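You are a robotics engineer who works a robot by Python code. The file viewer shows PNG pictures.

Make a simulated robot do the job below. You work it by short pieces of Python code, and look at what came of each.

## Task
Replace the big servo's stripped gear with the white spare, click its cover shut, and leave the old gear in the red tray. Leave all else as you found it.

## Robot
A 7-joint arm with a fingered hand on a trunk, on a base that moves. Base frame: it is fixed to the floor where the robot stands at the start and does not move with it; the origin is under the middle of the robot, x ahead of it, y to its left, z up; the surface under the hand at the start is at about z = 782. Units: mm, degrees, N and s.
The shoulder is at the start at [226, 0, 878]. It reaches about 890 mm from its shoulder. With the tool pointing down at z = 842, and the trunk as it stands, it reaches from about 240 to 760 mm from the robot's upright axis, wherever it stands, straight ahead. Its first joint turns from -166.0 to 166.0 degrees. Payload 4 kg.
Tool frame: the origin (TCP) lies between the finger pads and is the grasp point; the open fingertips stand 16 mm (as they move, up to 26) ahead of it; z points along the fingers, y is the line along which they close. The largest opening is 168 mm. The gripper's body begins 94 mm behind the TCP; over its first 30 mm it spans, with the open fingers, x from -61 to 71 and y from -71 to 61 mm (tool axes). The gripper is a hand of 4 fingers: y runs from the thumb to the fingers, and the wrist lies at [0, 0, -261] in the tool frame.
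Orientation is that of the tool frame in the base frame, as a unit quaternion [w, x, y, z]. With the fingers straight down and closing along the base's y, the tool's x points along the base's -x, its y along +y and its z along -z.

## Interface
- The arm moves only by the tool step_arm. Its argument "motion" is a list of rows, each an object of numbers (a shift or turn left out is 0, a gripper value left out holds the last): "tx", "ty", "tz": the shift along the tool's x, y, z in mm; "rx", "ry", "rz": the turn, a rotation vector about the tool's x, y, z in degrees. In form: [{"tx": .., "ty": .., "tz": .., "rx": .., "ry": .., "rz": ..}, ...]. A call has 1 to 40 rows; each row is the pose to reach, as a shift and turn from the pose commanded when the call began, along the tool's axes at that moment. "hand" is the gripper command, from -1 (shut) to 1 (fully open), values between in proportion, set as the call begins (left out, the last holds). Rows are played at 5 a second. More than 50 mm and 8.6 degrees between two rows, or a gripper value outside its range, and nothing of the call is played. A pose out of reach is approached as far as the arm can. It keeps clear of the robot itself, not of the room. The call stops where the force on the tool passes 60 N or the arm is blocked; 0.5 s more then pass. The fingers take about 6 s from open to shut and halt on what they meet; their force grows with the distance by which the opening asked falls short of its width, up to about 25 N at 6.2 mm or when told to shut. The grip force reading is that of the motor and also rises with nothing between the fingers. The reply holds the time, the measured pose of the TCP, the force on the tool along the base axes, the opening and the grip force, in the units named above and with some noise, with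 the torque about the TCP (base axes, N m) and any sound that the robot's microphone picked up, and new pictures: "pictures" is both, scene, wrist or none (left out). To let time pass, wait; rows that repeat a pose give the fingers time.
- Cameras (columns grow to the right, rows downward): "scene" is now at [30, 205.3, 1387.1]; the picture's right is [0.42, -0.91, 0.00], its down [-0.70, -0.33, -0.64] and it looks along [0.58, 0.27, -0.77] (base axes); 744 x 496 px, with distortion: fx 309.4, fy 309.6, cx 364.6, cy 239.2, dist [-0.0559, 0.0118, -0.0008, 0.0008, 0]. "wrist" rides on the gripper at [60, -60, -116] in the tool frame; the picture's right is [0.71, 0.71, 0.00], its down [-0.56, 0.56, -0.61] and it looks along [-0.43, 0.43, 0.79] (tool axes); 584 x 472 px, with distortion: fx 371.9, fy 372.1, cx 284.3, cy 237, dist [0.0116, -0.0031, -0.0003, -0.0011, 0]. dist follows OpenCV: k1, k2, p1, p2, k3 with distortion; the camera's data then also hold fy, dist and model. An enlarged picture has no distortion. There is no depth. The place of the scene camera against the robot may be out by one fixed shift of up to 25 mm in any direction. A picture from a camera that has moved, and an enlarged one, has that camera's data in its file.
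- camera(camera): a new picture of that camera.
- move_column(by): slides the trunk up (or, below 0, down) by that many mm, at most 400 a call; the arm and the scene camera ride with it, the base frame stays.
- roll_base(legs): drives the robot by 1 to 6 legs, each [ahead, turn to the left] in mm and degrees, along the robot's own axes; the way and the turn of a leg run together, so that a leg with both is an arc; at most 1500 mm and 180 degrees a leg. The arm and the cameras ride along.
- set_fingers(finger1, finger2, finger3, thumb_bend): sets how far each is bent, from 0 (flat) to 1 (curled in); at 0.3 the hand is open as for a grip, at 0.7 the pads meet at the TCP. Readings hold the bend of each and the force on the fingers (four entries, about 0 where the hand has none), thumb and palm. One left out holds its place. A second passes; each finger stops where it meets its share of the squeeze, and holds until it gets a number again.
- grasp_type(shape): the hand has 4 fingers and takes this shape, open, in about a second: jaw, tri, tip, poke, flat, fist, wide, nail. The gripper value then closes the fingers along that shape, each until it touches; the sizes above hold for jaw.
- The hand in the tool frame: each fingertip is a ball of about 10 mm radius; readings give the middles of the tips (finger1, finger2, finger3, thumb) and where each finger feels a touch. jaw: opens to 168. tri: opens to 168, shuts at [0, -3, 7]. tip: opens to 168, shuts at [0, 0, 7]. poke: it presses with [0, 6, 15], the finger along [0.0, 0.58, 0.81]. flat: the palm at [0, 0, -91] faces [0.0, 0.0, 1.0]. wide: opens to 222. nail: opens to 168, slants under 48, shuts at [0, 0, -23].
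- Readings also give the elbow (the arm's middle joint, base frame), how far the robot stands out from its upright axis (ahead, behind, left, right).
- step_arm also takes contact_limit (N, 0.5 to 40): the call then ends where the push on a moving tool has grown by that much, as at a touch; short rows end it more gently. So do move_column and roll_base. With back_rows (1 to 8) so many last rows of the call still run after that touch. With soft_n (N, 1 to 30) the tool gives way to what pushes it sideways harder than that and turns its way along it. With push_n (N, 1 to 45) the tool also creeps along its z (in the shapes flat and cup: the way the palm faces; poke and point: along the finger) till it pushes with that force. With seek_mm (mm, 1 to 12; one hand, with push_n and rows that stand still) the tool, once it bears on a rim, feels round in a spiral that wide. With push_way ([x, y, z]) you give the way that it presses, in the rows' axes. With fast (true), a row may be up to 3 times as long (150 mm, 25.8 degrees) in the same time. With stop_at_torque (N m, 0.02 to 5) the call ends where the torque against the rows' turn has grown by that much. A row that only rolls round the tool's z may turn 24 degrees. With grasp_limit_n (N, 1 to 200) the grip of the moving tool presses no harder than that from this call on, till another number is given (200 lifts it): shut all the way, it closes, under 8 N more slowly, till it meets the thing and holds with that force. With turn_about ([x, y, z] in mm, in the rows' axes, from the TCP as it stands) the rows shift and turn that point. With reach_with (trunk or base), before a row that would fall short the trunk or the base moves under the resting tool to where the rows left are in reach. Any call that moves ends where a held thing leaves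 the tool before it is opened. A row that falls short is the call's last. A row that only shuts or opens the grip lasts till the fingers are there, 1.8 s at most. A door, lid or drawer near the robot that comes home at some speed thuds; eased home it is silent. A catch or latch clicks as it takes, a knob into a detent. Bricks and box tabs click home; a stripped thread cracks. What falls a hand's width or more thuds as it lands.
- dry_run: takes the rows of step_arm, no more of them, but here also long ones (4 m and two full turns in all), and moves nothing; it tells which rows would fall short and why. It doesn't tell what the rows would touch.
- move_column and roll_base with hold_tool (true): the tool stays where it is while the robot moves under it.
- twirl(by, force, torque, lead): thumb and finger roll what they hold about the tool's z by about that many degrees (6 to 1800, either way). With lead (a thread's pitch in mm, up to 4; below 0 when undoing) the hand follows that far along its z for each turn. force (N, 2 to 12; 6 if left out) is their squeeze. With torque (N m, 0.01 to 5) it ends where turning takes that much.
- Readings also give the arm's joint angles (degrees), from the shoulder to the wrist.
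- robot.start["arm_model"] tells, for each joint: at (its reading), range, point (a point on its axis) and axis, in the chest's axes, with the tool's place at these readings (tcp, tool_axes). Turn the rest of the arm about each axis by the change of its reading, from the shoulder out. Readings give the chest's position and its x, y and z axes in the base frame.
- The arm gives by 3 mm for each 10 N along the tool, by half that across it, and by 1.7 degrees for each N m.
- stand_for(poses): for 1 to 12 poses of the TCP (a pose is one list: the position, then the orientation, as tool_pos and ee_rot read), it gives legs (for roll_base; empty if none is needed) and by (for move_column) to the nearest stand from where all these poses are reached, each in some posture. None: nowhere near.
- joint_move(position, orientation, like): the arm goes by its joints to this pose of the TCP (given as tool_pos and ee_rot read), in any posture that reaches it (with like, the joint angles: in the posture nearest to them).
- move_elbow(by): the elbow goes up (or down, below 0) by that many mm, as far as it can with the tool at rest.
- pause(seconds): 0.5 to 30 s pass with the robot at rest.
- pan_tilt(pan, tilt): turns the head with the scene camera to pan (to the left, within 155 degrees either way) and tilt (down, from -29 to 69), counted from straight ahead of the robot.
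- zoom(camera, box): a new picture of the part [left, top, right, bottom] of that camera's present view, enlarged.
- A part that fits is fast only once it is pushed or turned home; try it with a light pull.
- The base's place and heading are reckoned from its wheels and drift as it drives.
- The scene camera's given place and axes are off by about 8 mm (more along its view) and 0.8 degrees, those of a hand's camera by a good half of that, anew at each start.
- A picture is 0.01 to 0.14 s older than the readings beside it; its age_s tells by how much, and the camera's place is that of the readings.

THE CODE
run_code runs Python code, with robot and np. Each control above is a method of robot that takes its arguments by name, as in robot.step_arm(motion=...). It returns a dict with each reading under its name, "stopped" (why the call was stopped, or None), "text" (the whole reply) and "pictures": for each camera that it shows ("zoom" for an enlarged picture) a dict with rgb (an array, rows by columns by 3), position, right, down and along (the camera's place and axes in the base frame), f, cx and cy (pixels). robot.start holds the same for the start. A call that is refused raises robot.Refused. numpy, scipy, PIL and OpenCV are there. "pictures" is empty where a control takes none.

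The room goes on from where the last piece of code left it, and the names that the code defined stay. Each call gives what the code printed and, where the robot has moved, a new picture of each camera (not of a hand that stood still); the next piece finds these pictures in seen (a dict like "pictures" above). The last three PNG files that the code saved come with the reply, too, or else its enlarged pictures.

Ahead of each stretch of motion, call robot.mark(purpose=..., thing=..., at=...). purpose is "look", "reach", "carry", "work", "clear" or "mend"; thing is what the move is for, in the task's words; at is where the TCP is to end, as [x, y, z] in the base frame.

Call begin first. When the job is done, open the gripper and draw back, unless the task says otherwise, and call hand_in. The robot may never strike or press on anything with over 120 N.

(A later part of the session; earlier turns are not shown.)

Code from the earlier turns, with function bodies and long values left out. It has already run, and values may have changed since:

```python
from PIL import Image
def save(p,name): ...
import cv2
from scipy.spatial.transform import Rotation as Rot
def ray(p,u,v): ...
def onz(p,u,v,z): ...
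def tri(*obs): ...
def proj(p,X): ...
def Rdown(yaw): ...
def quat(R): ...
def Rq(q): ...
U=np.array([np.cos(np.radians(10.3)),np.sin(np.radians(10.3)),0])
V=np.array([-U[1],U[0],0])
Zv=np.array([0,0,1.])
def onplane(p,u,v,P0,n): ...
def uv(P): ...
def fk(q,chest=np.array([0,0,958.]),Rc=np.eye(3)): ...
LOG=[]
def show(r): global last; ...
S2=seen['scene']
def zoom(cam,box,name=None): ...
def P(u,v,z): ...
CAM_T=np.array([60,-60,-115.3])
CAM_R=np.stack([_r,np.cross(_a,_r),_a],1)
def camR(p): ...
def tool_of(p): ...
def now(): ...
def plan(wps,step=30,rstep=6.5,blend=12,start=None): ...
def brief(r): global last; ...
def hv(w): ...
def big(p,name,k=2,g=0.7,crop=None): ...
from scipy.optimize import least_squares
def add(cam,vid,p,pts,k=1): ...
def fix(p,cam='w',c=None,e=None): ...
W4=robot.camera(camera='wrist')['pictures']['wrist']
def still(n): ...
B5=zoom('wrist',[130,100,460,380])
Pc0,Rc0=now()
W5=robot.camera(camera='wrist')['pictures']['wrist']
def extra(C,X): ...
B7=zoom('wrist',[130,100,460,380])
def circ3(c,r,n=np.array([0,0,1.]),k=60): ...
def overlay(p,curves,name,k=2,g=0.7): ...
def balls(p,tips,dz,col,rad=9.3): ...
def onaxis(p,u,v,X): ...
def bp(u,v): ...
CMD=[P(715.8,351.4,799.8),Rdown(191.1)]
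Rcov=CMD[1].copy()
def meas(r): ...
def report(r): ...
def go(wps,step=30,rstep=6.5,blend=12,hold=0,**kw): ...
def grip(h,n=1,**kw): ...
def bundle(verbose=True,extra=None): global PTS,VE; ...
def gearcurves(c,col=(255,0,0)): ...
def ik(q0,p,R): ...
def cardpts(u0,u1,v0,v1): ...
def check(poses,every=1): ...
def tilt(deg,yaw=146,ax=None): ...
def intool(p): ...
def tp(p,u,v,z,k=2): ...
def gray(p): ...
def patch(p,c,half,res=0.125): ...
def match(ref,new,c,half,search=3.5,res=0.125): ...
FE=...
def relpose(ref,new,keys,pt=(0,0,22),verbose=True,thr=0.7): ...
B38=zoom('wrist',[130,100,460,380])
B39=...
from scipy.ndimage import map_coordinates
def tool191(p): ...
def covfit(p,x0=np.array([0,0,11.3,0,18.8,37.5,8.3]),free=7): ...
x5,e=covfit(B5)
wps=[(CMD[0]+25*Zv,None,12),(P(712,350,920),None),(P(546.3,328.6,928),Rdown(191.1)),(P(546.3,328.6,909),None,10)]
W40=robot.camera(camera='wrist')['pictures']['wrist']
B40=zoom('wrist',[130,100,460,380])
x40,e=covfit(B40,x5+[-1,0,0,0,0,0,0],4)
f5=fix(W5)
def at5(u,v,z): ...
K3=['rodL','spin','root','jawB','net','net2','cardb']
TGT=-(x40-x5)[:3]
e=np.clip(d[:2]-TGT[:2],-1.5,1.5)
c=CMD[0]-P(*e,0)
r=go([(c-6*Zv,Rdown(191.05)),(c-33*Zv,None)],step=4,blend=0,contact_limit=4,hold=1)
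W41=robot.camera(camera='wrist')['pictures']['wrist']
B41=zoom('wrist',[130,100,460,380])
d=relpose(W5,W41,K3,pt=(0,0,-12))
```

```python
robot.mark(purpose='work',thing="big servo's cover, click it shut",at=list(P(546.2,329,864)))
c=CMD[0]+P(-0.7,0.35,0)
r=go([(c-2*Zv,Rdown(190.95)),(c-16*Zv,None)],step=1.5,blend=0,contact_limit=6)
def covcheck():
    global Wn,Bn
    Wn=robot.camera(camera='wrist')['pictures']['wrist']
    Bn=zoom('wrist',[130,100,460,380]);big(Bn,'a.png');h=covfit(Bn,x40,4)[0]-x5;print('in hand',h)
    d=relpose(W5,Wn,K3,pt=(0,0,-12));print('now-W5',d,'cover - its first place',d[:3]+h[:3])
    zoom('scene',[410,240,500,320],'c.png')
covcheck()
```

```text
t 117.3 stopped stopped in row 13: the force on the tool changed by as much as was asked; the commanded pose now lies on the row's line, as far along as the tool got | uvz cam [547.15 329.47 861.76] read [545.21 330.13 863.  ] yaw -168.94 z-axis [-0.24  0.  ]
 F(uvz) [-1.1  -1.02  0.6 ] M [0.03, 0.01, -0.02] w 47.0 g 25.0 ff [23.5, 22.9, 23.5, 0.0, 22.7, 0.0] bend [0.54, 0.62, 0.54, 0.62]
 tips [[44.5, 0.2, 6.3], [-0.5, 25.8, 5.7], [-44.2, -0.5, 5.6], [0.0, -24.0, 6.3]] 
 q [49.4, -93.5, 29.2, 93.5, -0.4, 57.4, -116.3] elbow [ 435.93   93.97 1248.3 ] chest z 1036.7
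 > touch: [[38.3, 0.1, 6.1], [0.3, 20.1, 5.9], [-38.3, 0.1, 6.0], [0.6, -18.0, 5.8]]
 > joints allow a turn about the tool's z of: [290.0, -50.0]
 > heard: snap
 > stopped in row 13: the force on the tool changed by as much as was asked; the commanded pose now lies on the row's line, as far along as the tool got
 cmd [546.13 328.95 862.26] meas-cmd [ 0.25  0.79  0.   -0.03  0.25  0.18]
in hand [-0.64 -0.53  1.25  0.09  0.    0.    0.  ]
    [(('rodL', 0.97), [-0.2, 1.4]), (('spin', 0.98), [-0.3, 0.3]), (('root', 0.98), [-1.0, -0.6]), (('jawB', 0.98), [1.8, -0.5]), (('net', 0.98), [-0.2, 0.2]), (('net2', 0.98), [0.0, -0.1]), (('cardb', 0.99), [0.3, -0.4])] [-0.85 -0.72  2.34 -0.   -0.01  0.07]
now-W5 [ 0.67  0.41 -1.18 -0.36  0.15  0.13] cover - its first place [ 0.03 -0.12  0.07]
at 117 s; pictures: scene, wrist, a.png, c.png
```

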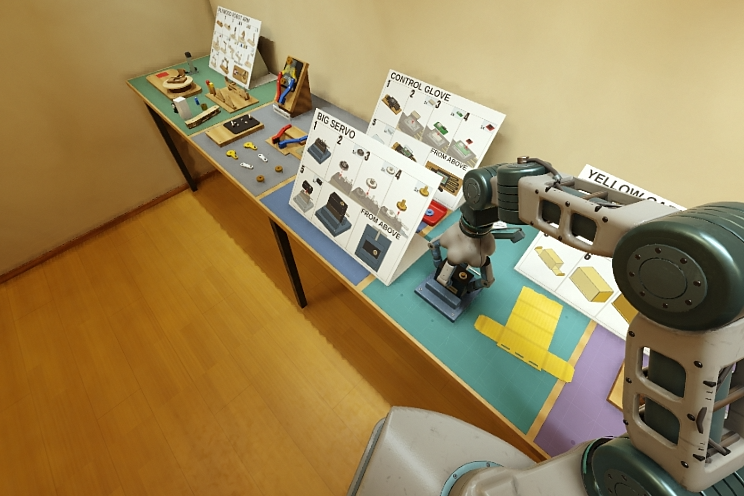

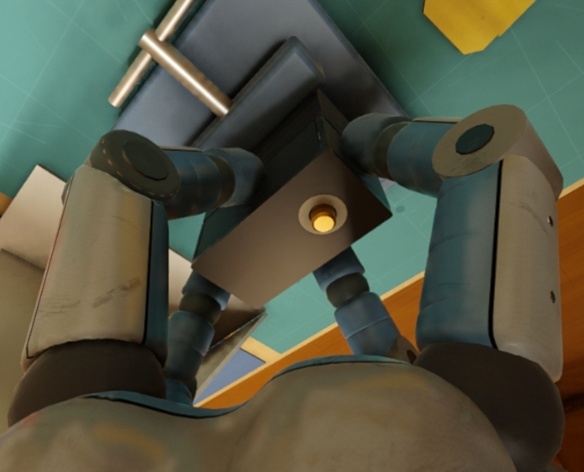

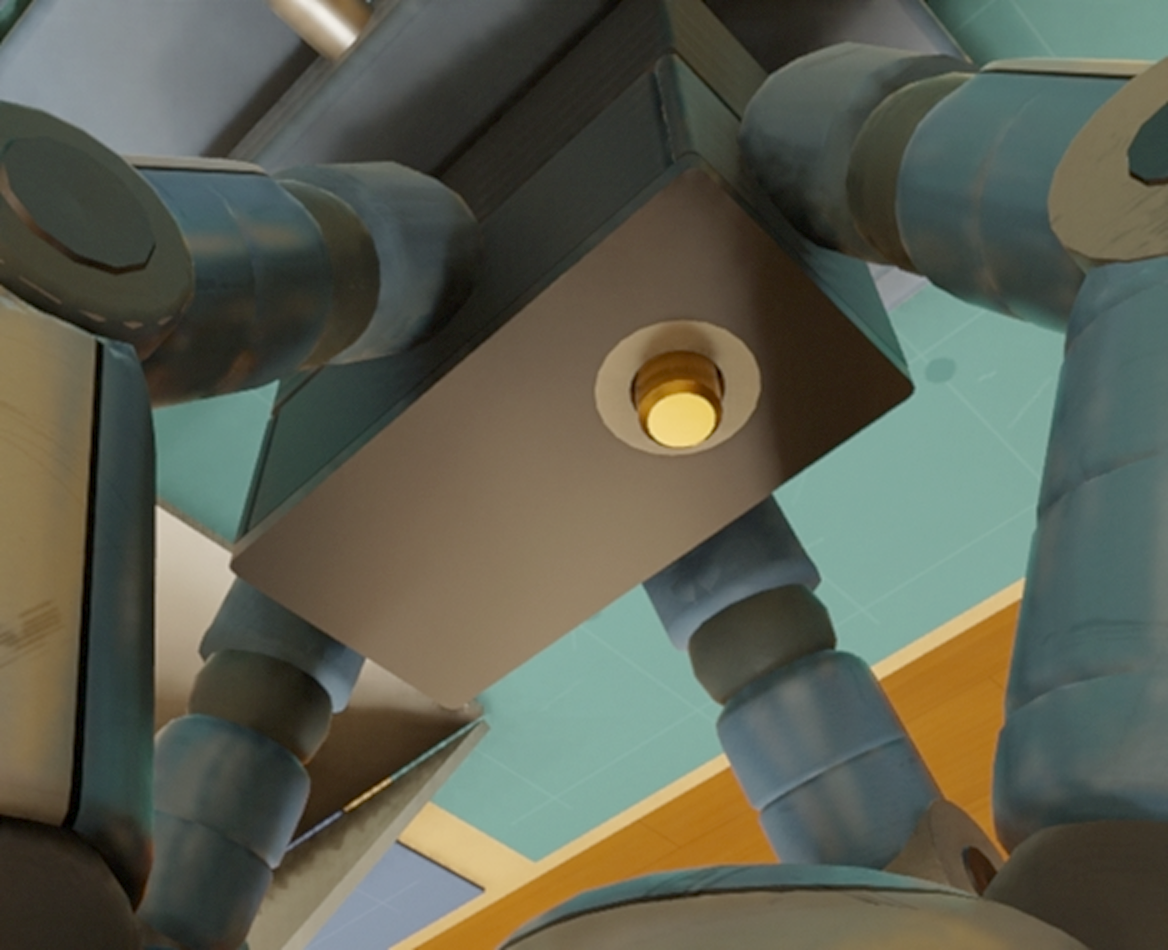

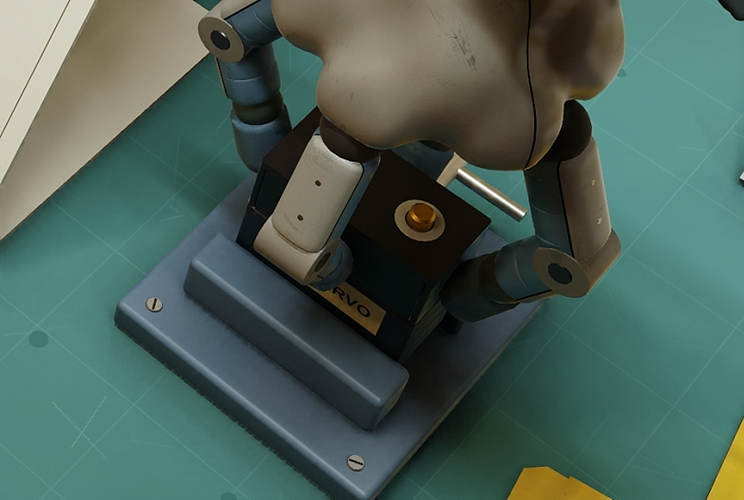

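```python
robot.mark(purpose='work',thing="big servo's cover, light pull to check",at=list(CMD[0]+1.3*Zv))
r=go([(CMD[0]+1.3*Zv,None)],step=0.9,hold=3)
covcheck()
```

```text
t 118.3 stopped None | uvz cam [547.24 329.44 861.86] read [545.21 330.13 863.1 ] yaw -168.93 z-axis [-0.25  0.  ]
 F(uvz) [ 0.65 -0.32 -2.9 ] M [0.04, 0.0, 0.01] w 47.0 g 24.9 ff [23.4, 22.8, 23.3, 0.0, 22.2, 0.0] bend [0.54, 0.62, 0.54, 0.62]
 tips [[44.5, 0.2, 6.3], [-0.5, 25.8, 5.7], [-44.2, -0.5, 5.6], [0.0, -24.0, 6.3]] 
 q [49.4, -93.5, 29.2, 93.6, -0.4, 57.4, -116.3] elbow [ 435.93   93.97 1248.3 ] chest z 1036.8
 > mean force: [-0.11, -0.6, -2.36]
 > touch: [[37.6, -0.5, 5.7], [-0.1, 20.1, 5.8], [-37.6, -0.1, 5.7], [0.5, -18.2, 6.4]]
 > joints allow a turn about the tool's z of: [290.0, -50.0]
 cmd [546.13 328.95 863.56] meas-cmd [ 0.3   0.77 -1.2  -0.03  0.25  0.18]
in hand [-0.66 -0.51  1.11  0.06  0.    0.    0.  ]
    [(('rodL', 0.97), [-0.1, 1.0]), (('spin', 0.98), [-0.3, 0.4]), (('root', 0.98), [-1.0, -0.7]), (('jawB', 0.97), [2.0, -0.1]), (('net', 0.98), [-0.7, 0.5]), (('net2', 0.98), [0.4, -0.5]), (('cardb', 0.99), [0.2, -0.4])] [-0.99 -0.71  2.39 -0.01 -0.02  0.07]
now-W5 [ 0.65  0.39 -1.05 -0.38  0.14  0.14] cover - its first place [-0.01 -0.12  0.06]
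at 118 s; pictures: scene, wrist, a.png, c.png
```

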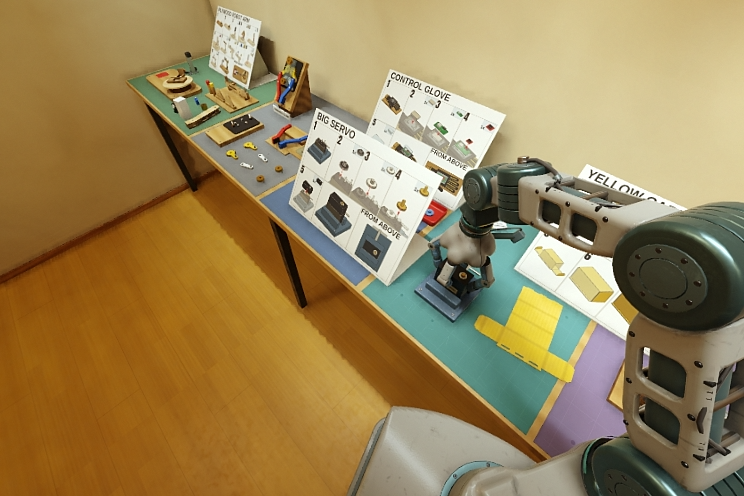

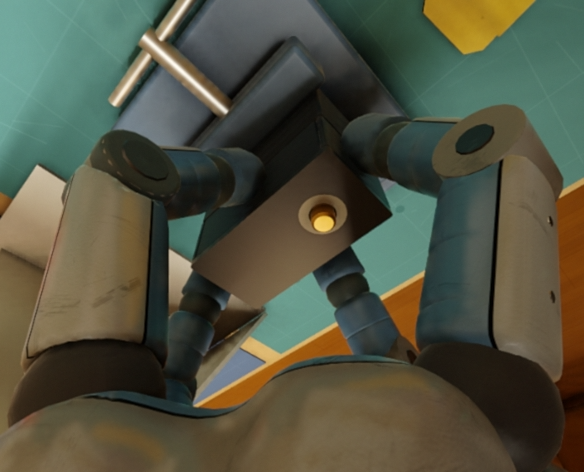

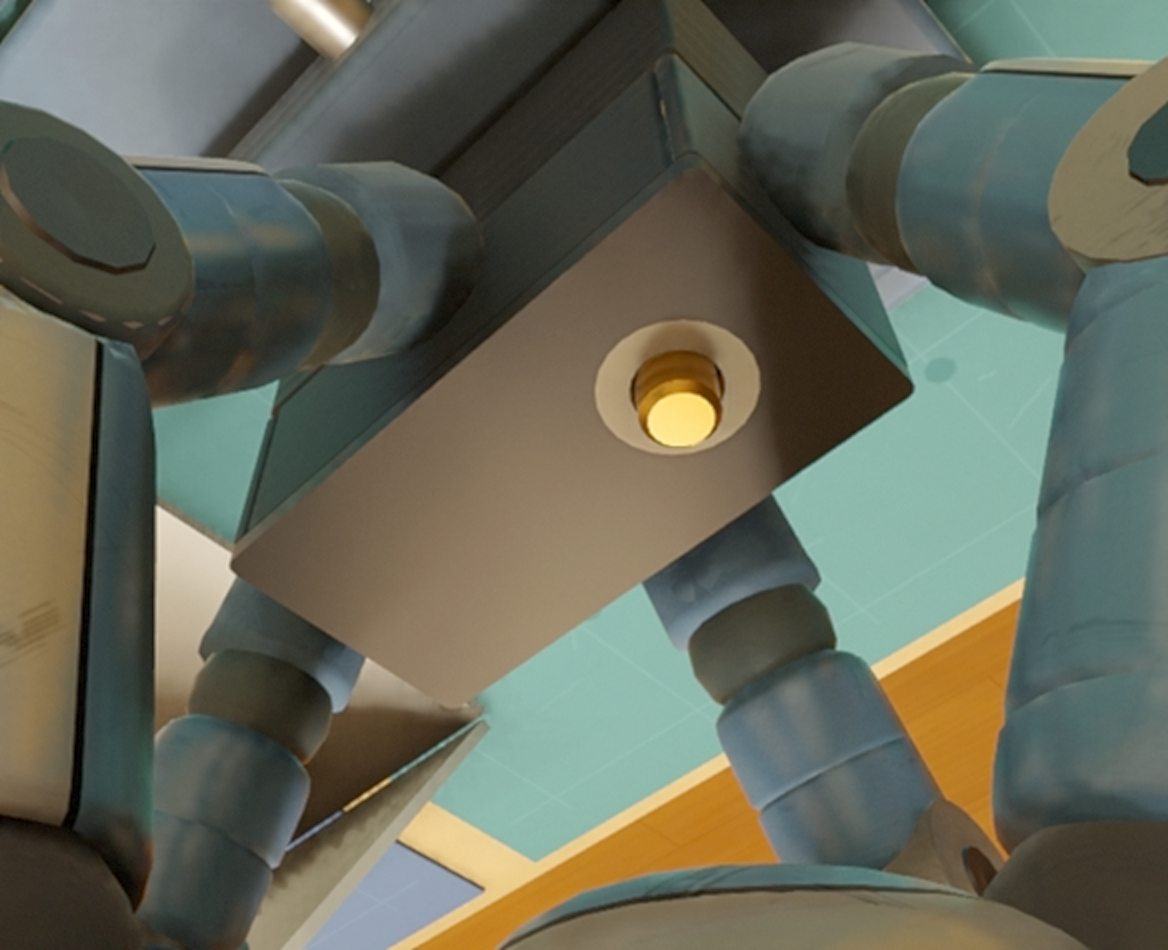

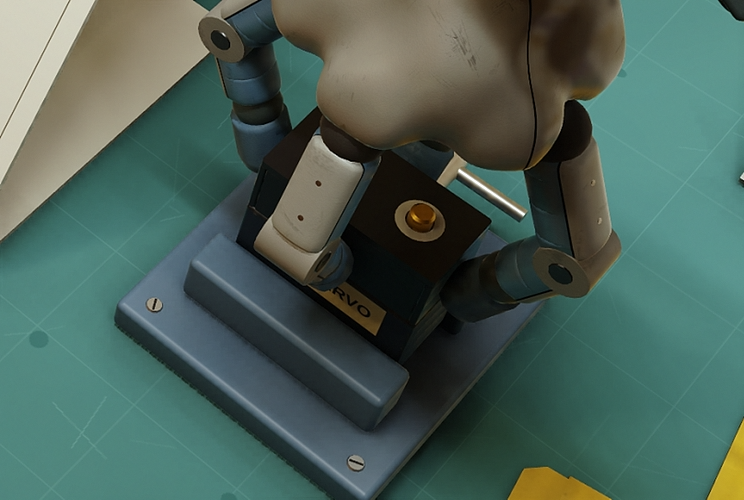

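```python
END=P(546,250,1020)
robot.mark(purpose='clear',thing="big servo's cover",at=list(END))
r=grip(hv(92))
if max(r['finger forces'])<1:
    r=go([(CMD[0]+50*Zv,None,18),(END,None)],step=24,blend=12,hand=1)
zoom('scene',[395,240,505,330],'a.png');zoom('scene',[400,185,480,245],'b.png')
Se=robot.camera(camera='scene')['pictures']['scene']
Image.fromarray(np.vstack([S2['rgb'][50:400,250:744],Se['rgb'][50:400,250:744]])).resize((988,1400),Image.LANCZOS).save('c.png')
print([l for q in LOG for l in q['text'].split('\n') if l.startswith('heard')])
```

```text
t 119.7 stopped None | uvz cam [546.51 329.72 864.56] read [545.77 329.83 863.8 ] yaw -168.91 z-axis [-0.17 -0.03]
 F(uvz) [0.97 0.84 0.6 ] M [0.0, 0.02, 0.03] w 93.0 g 0.0 ff [0.0, 0.0, 0.1, 0.1, 0.1, 0.0] bend [0.48, 0.48, 0.47, 0.48]
 tips [[56.8, -0.3, 6.8], [0.1, 56.6, 7.4], [-56.5, 0.1, 6.3], [0.4, -55.8, 5.8]] 
 q [49.4, -93.5, 29.1, 93.5, -0.3, 57.5, -116.3] elbow [ 435.93   93.97 1248.3 ] chest z 1036.8
 > mean force: [-0.07, -0.12, -0.68]
 > joints allow a turn about the tool's z of: [290.0, -50.0]
 cmd [546.13 328.95 863.56] meas-cmd [ 0.09  0.82  0.7  -0.04  0.21  0.24]
t 122.3 stopped None | uvz cam [ 547.    250.28 1020.43] read [ 546.3   250.56 1020.  ] yaw -169.18 z-axis [0.13 0.07]
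 F(uvz) [-1.06  0.3   0.2 ] M [-0.02, 0.0, -0.05] w 168.0 g 0.1 ff [0.0, 0.1, 0.1, 0.0, 0.0, 0.0] bend [0.3, 0.3, 0.3, 0.3]
 tips [[93.8, -0.4, 7.2], [-0.3, 93.7, 7.4], [-94.5, -0.1, 7.4], [-0.2, -93.9, 7.0]] 
 q [51.8, -90.7, 7.1, 92.3, 0.5, 80.5, -122.1] elbow [ 393.96    4.53 1292.2 ] chest z 1036.8
 > joints allow a turn about the tool's z of: [360.0, -50.0]
 cmd [ 546.  250. 1020.] meas-cmd [ 0.72  0.39  0.26 -0.01 -0.1  -0.1 ]
['heard: pop', 'heard: snap']
at 122 s; pictures: scene, wrist, a.png, b.png, c.png
```

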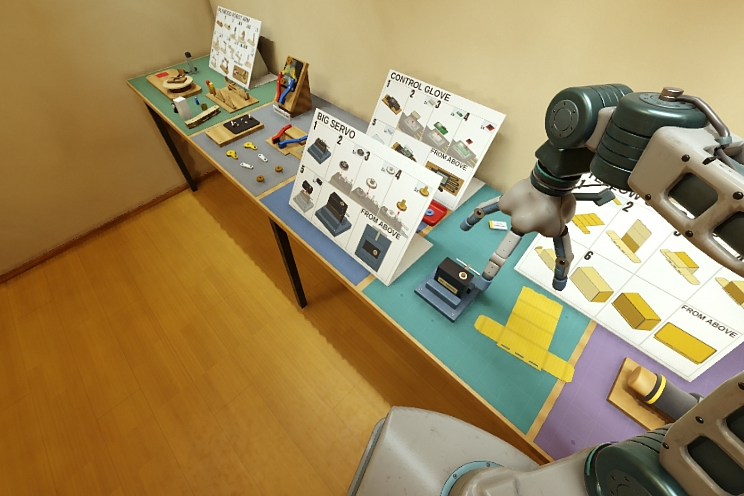

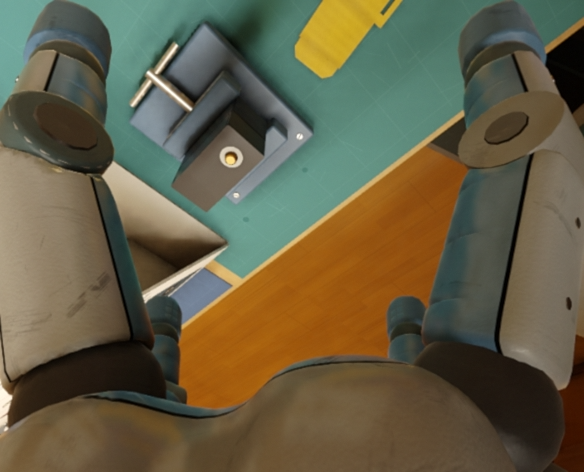

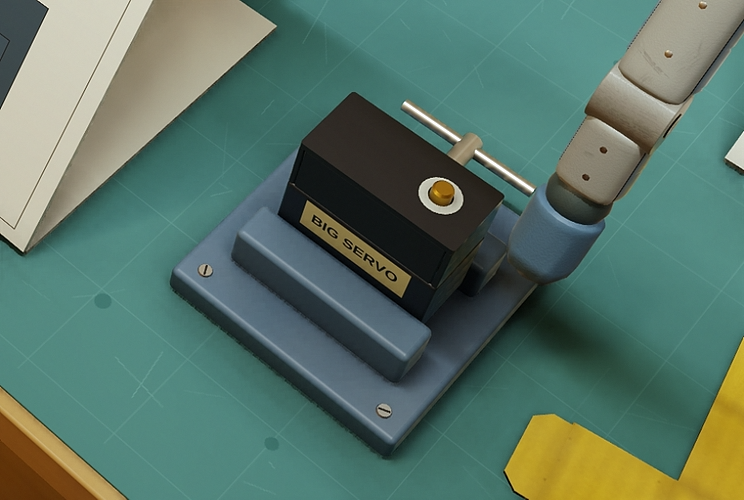

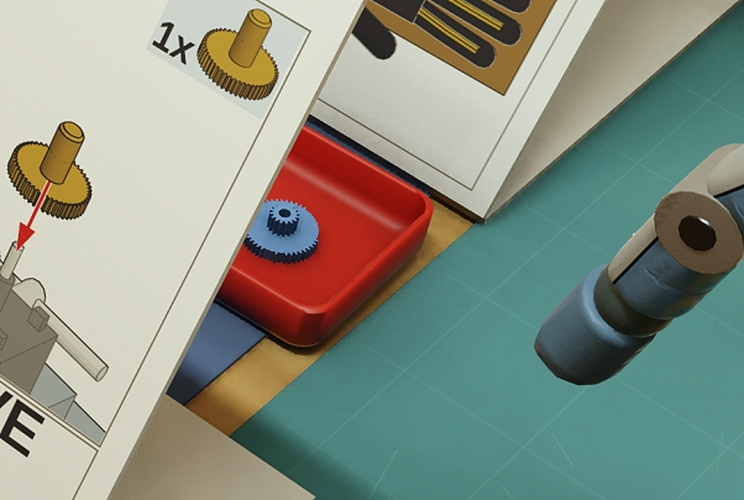

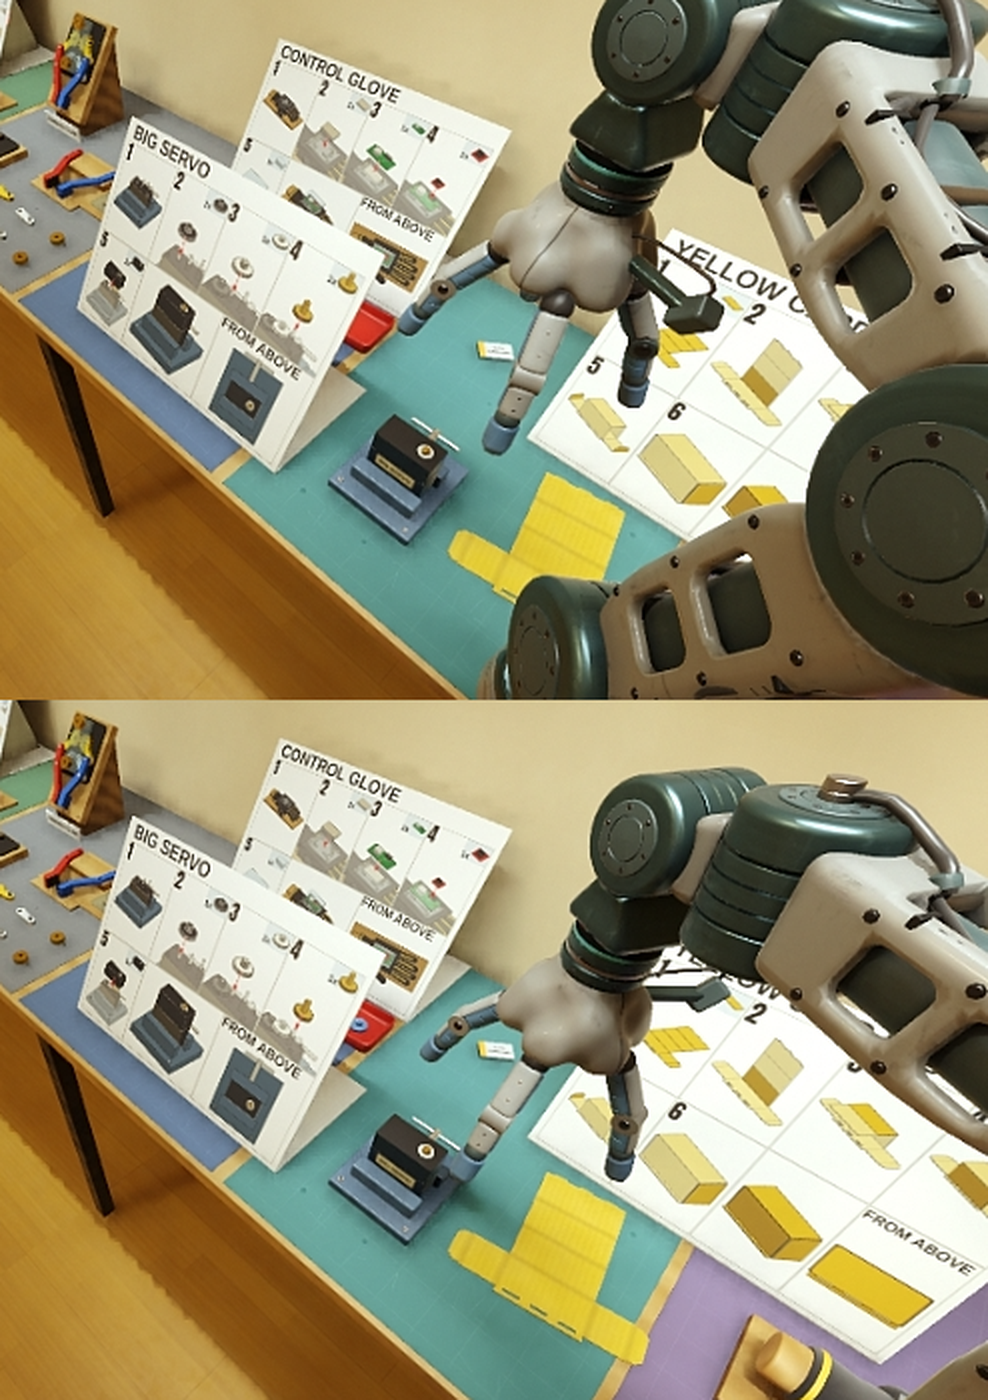

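Request:
hand_in()

```text
Handed in.
```

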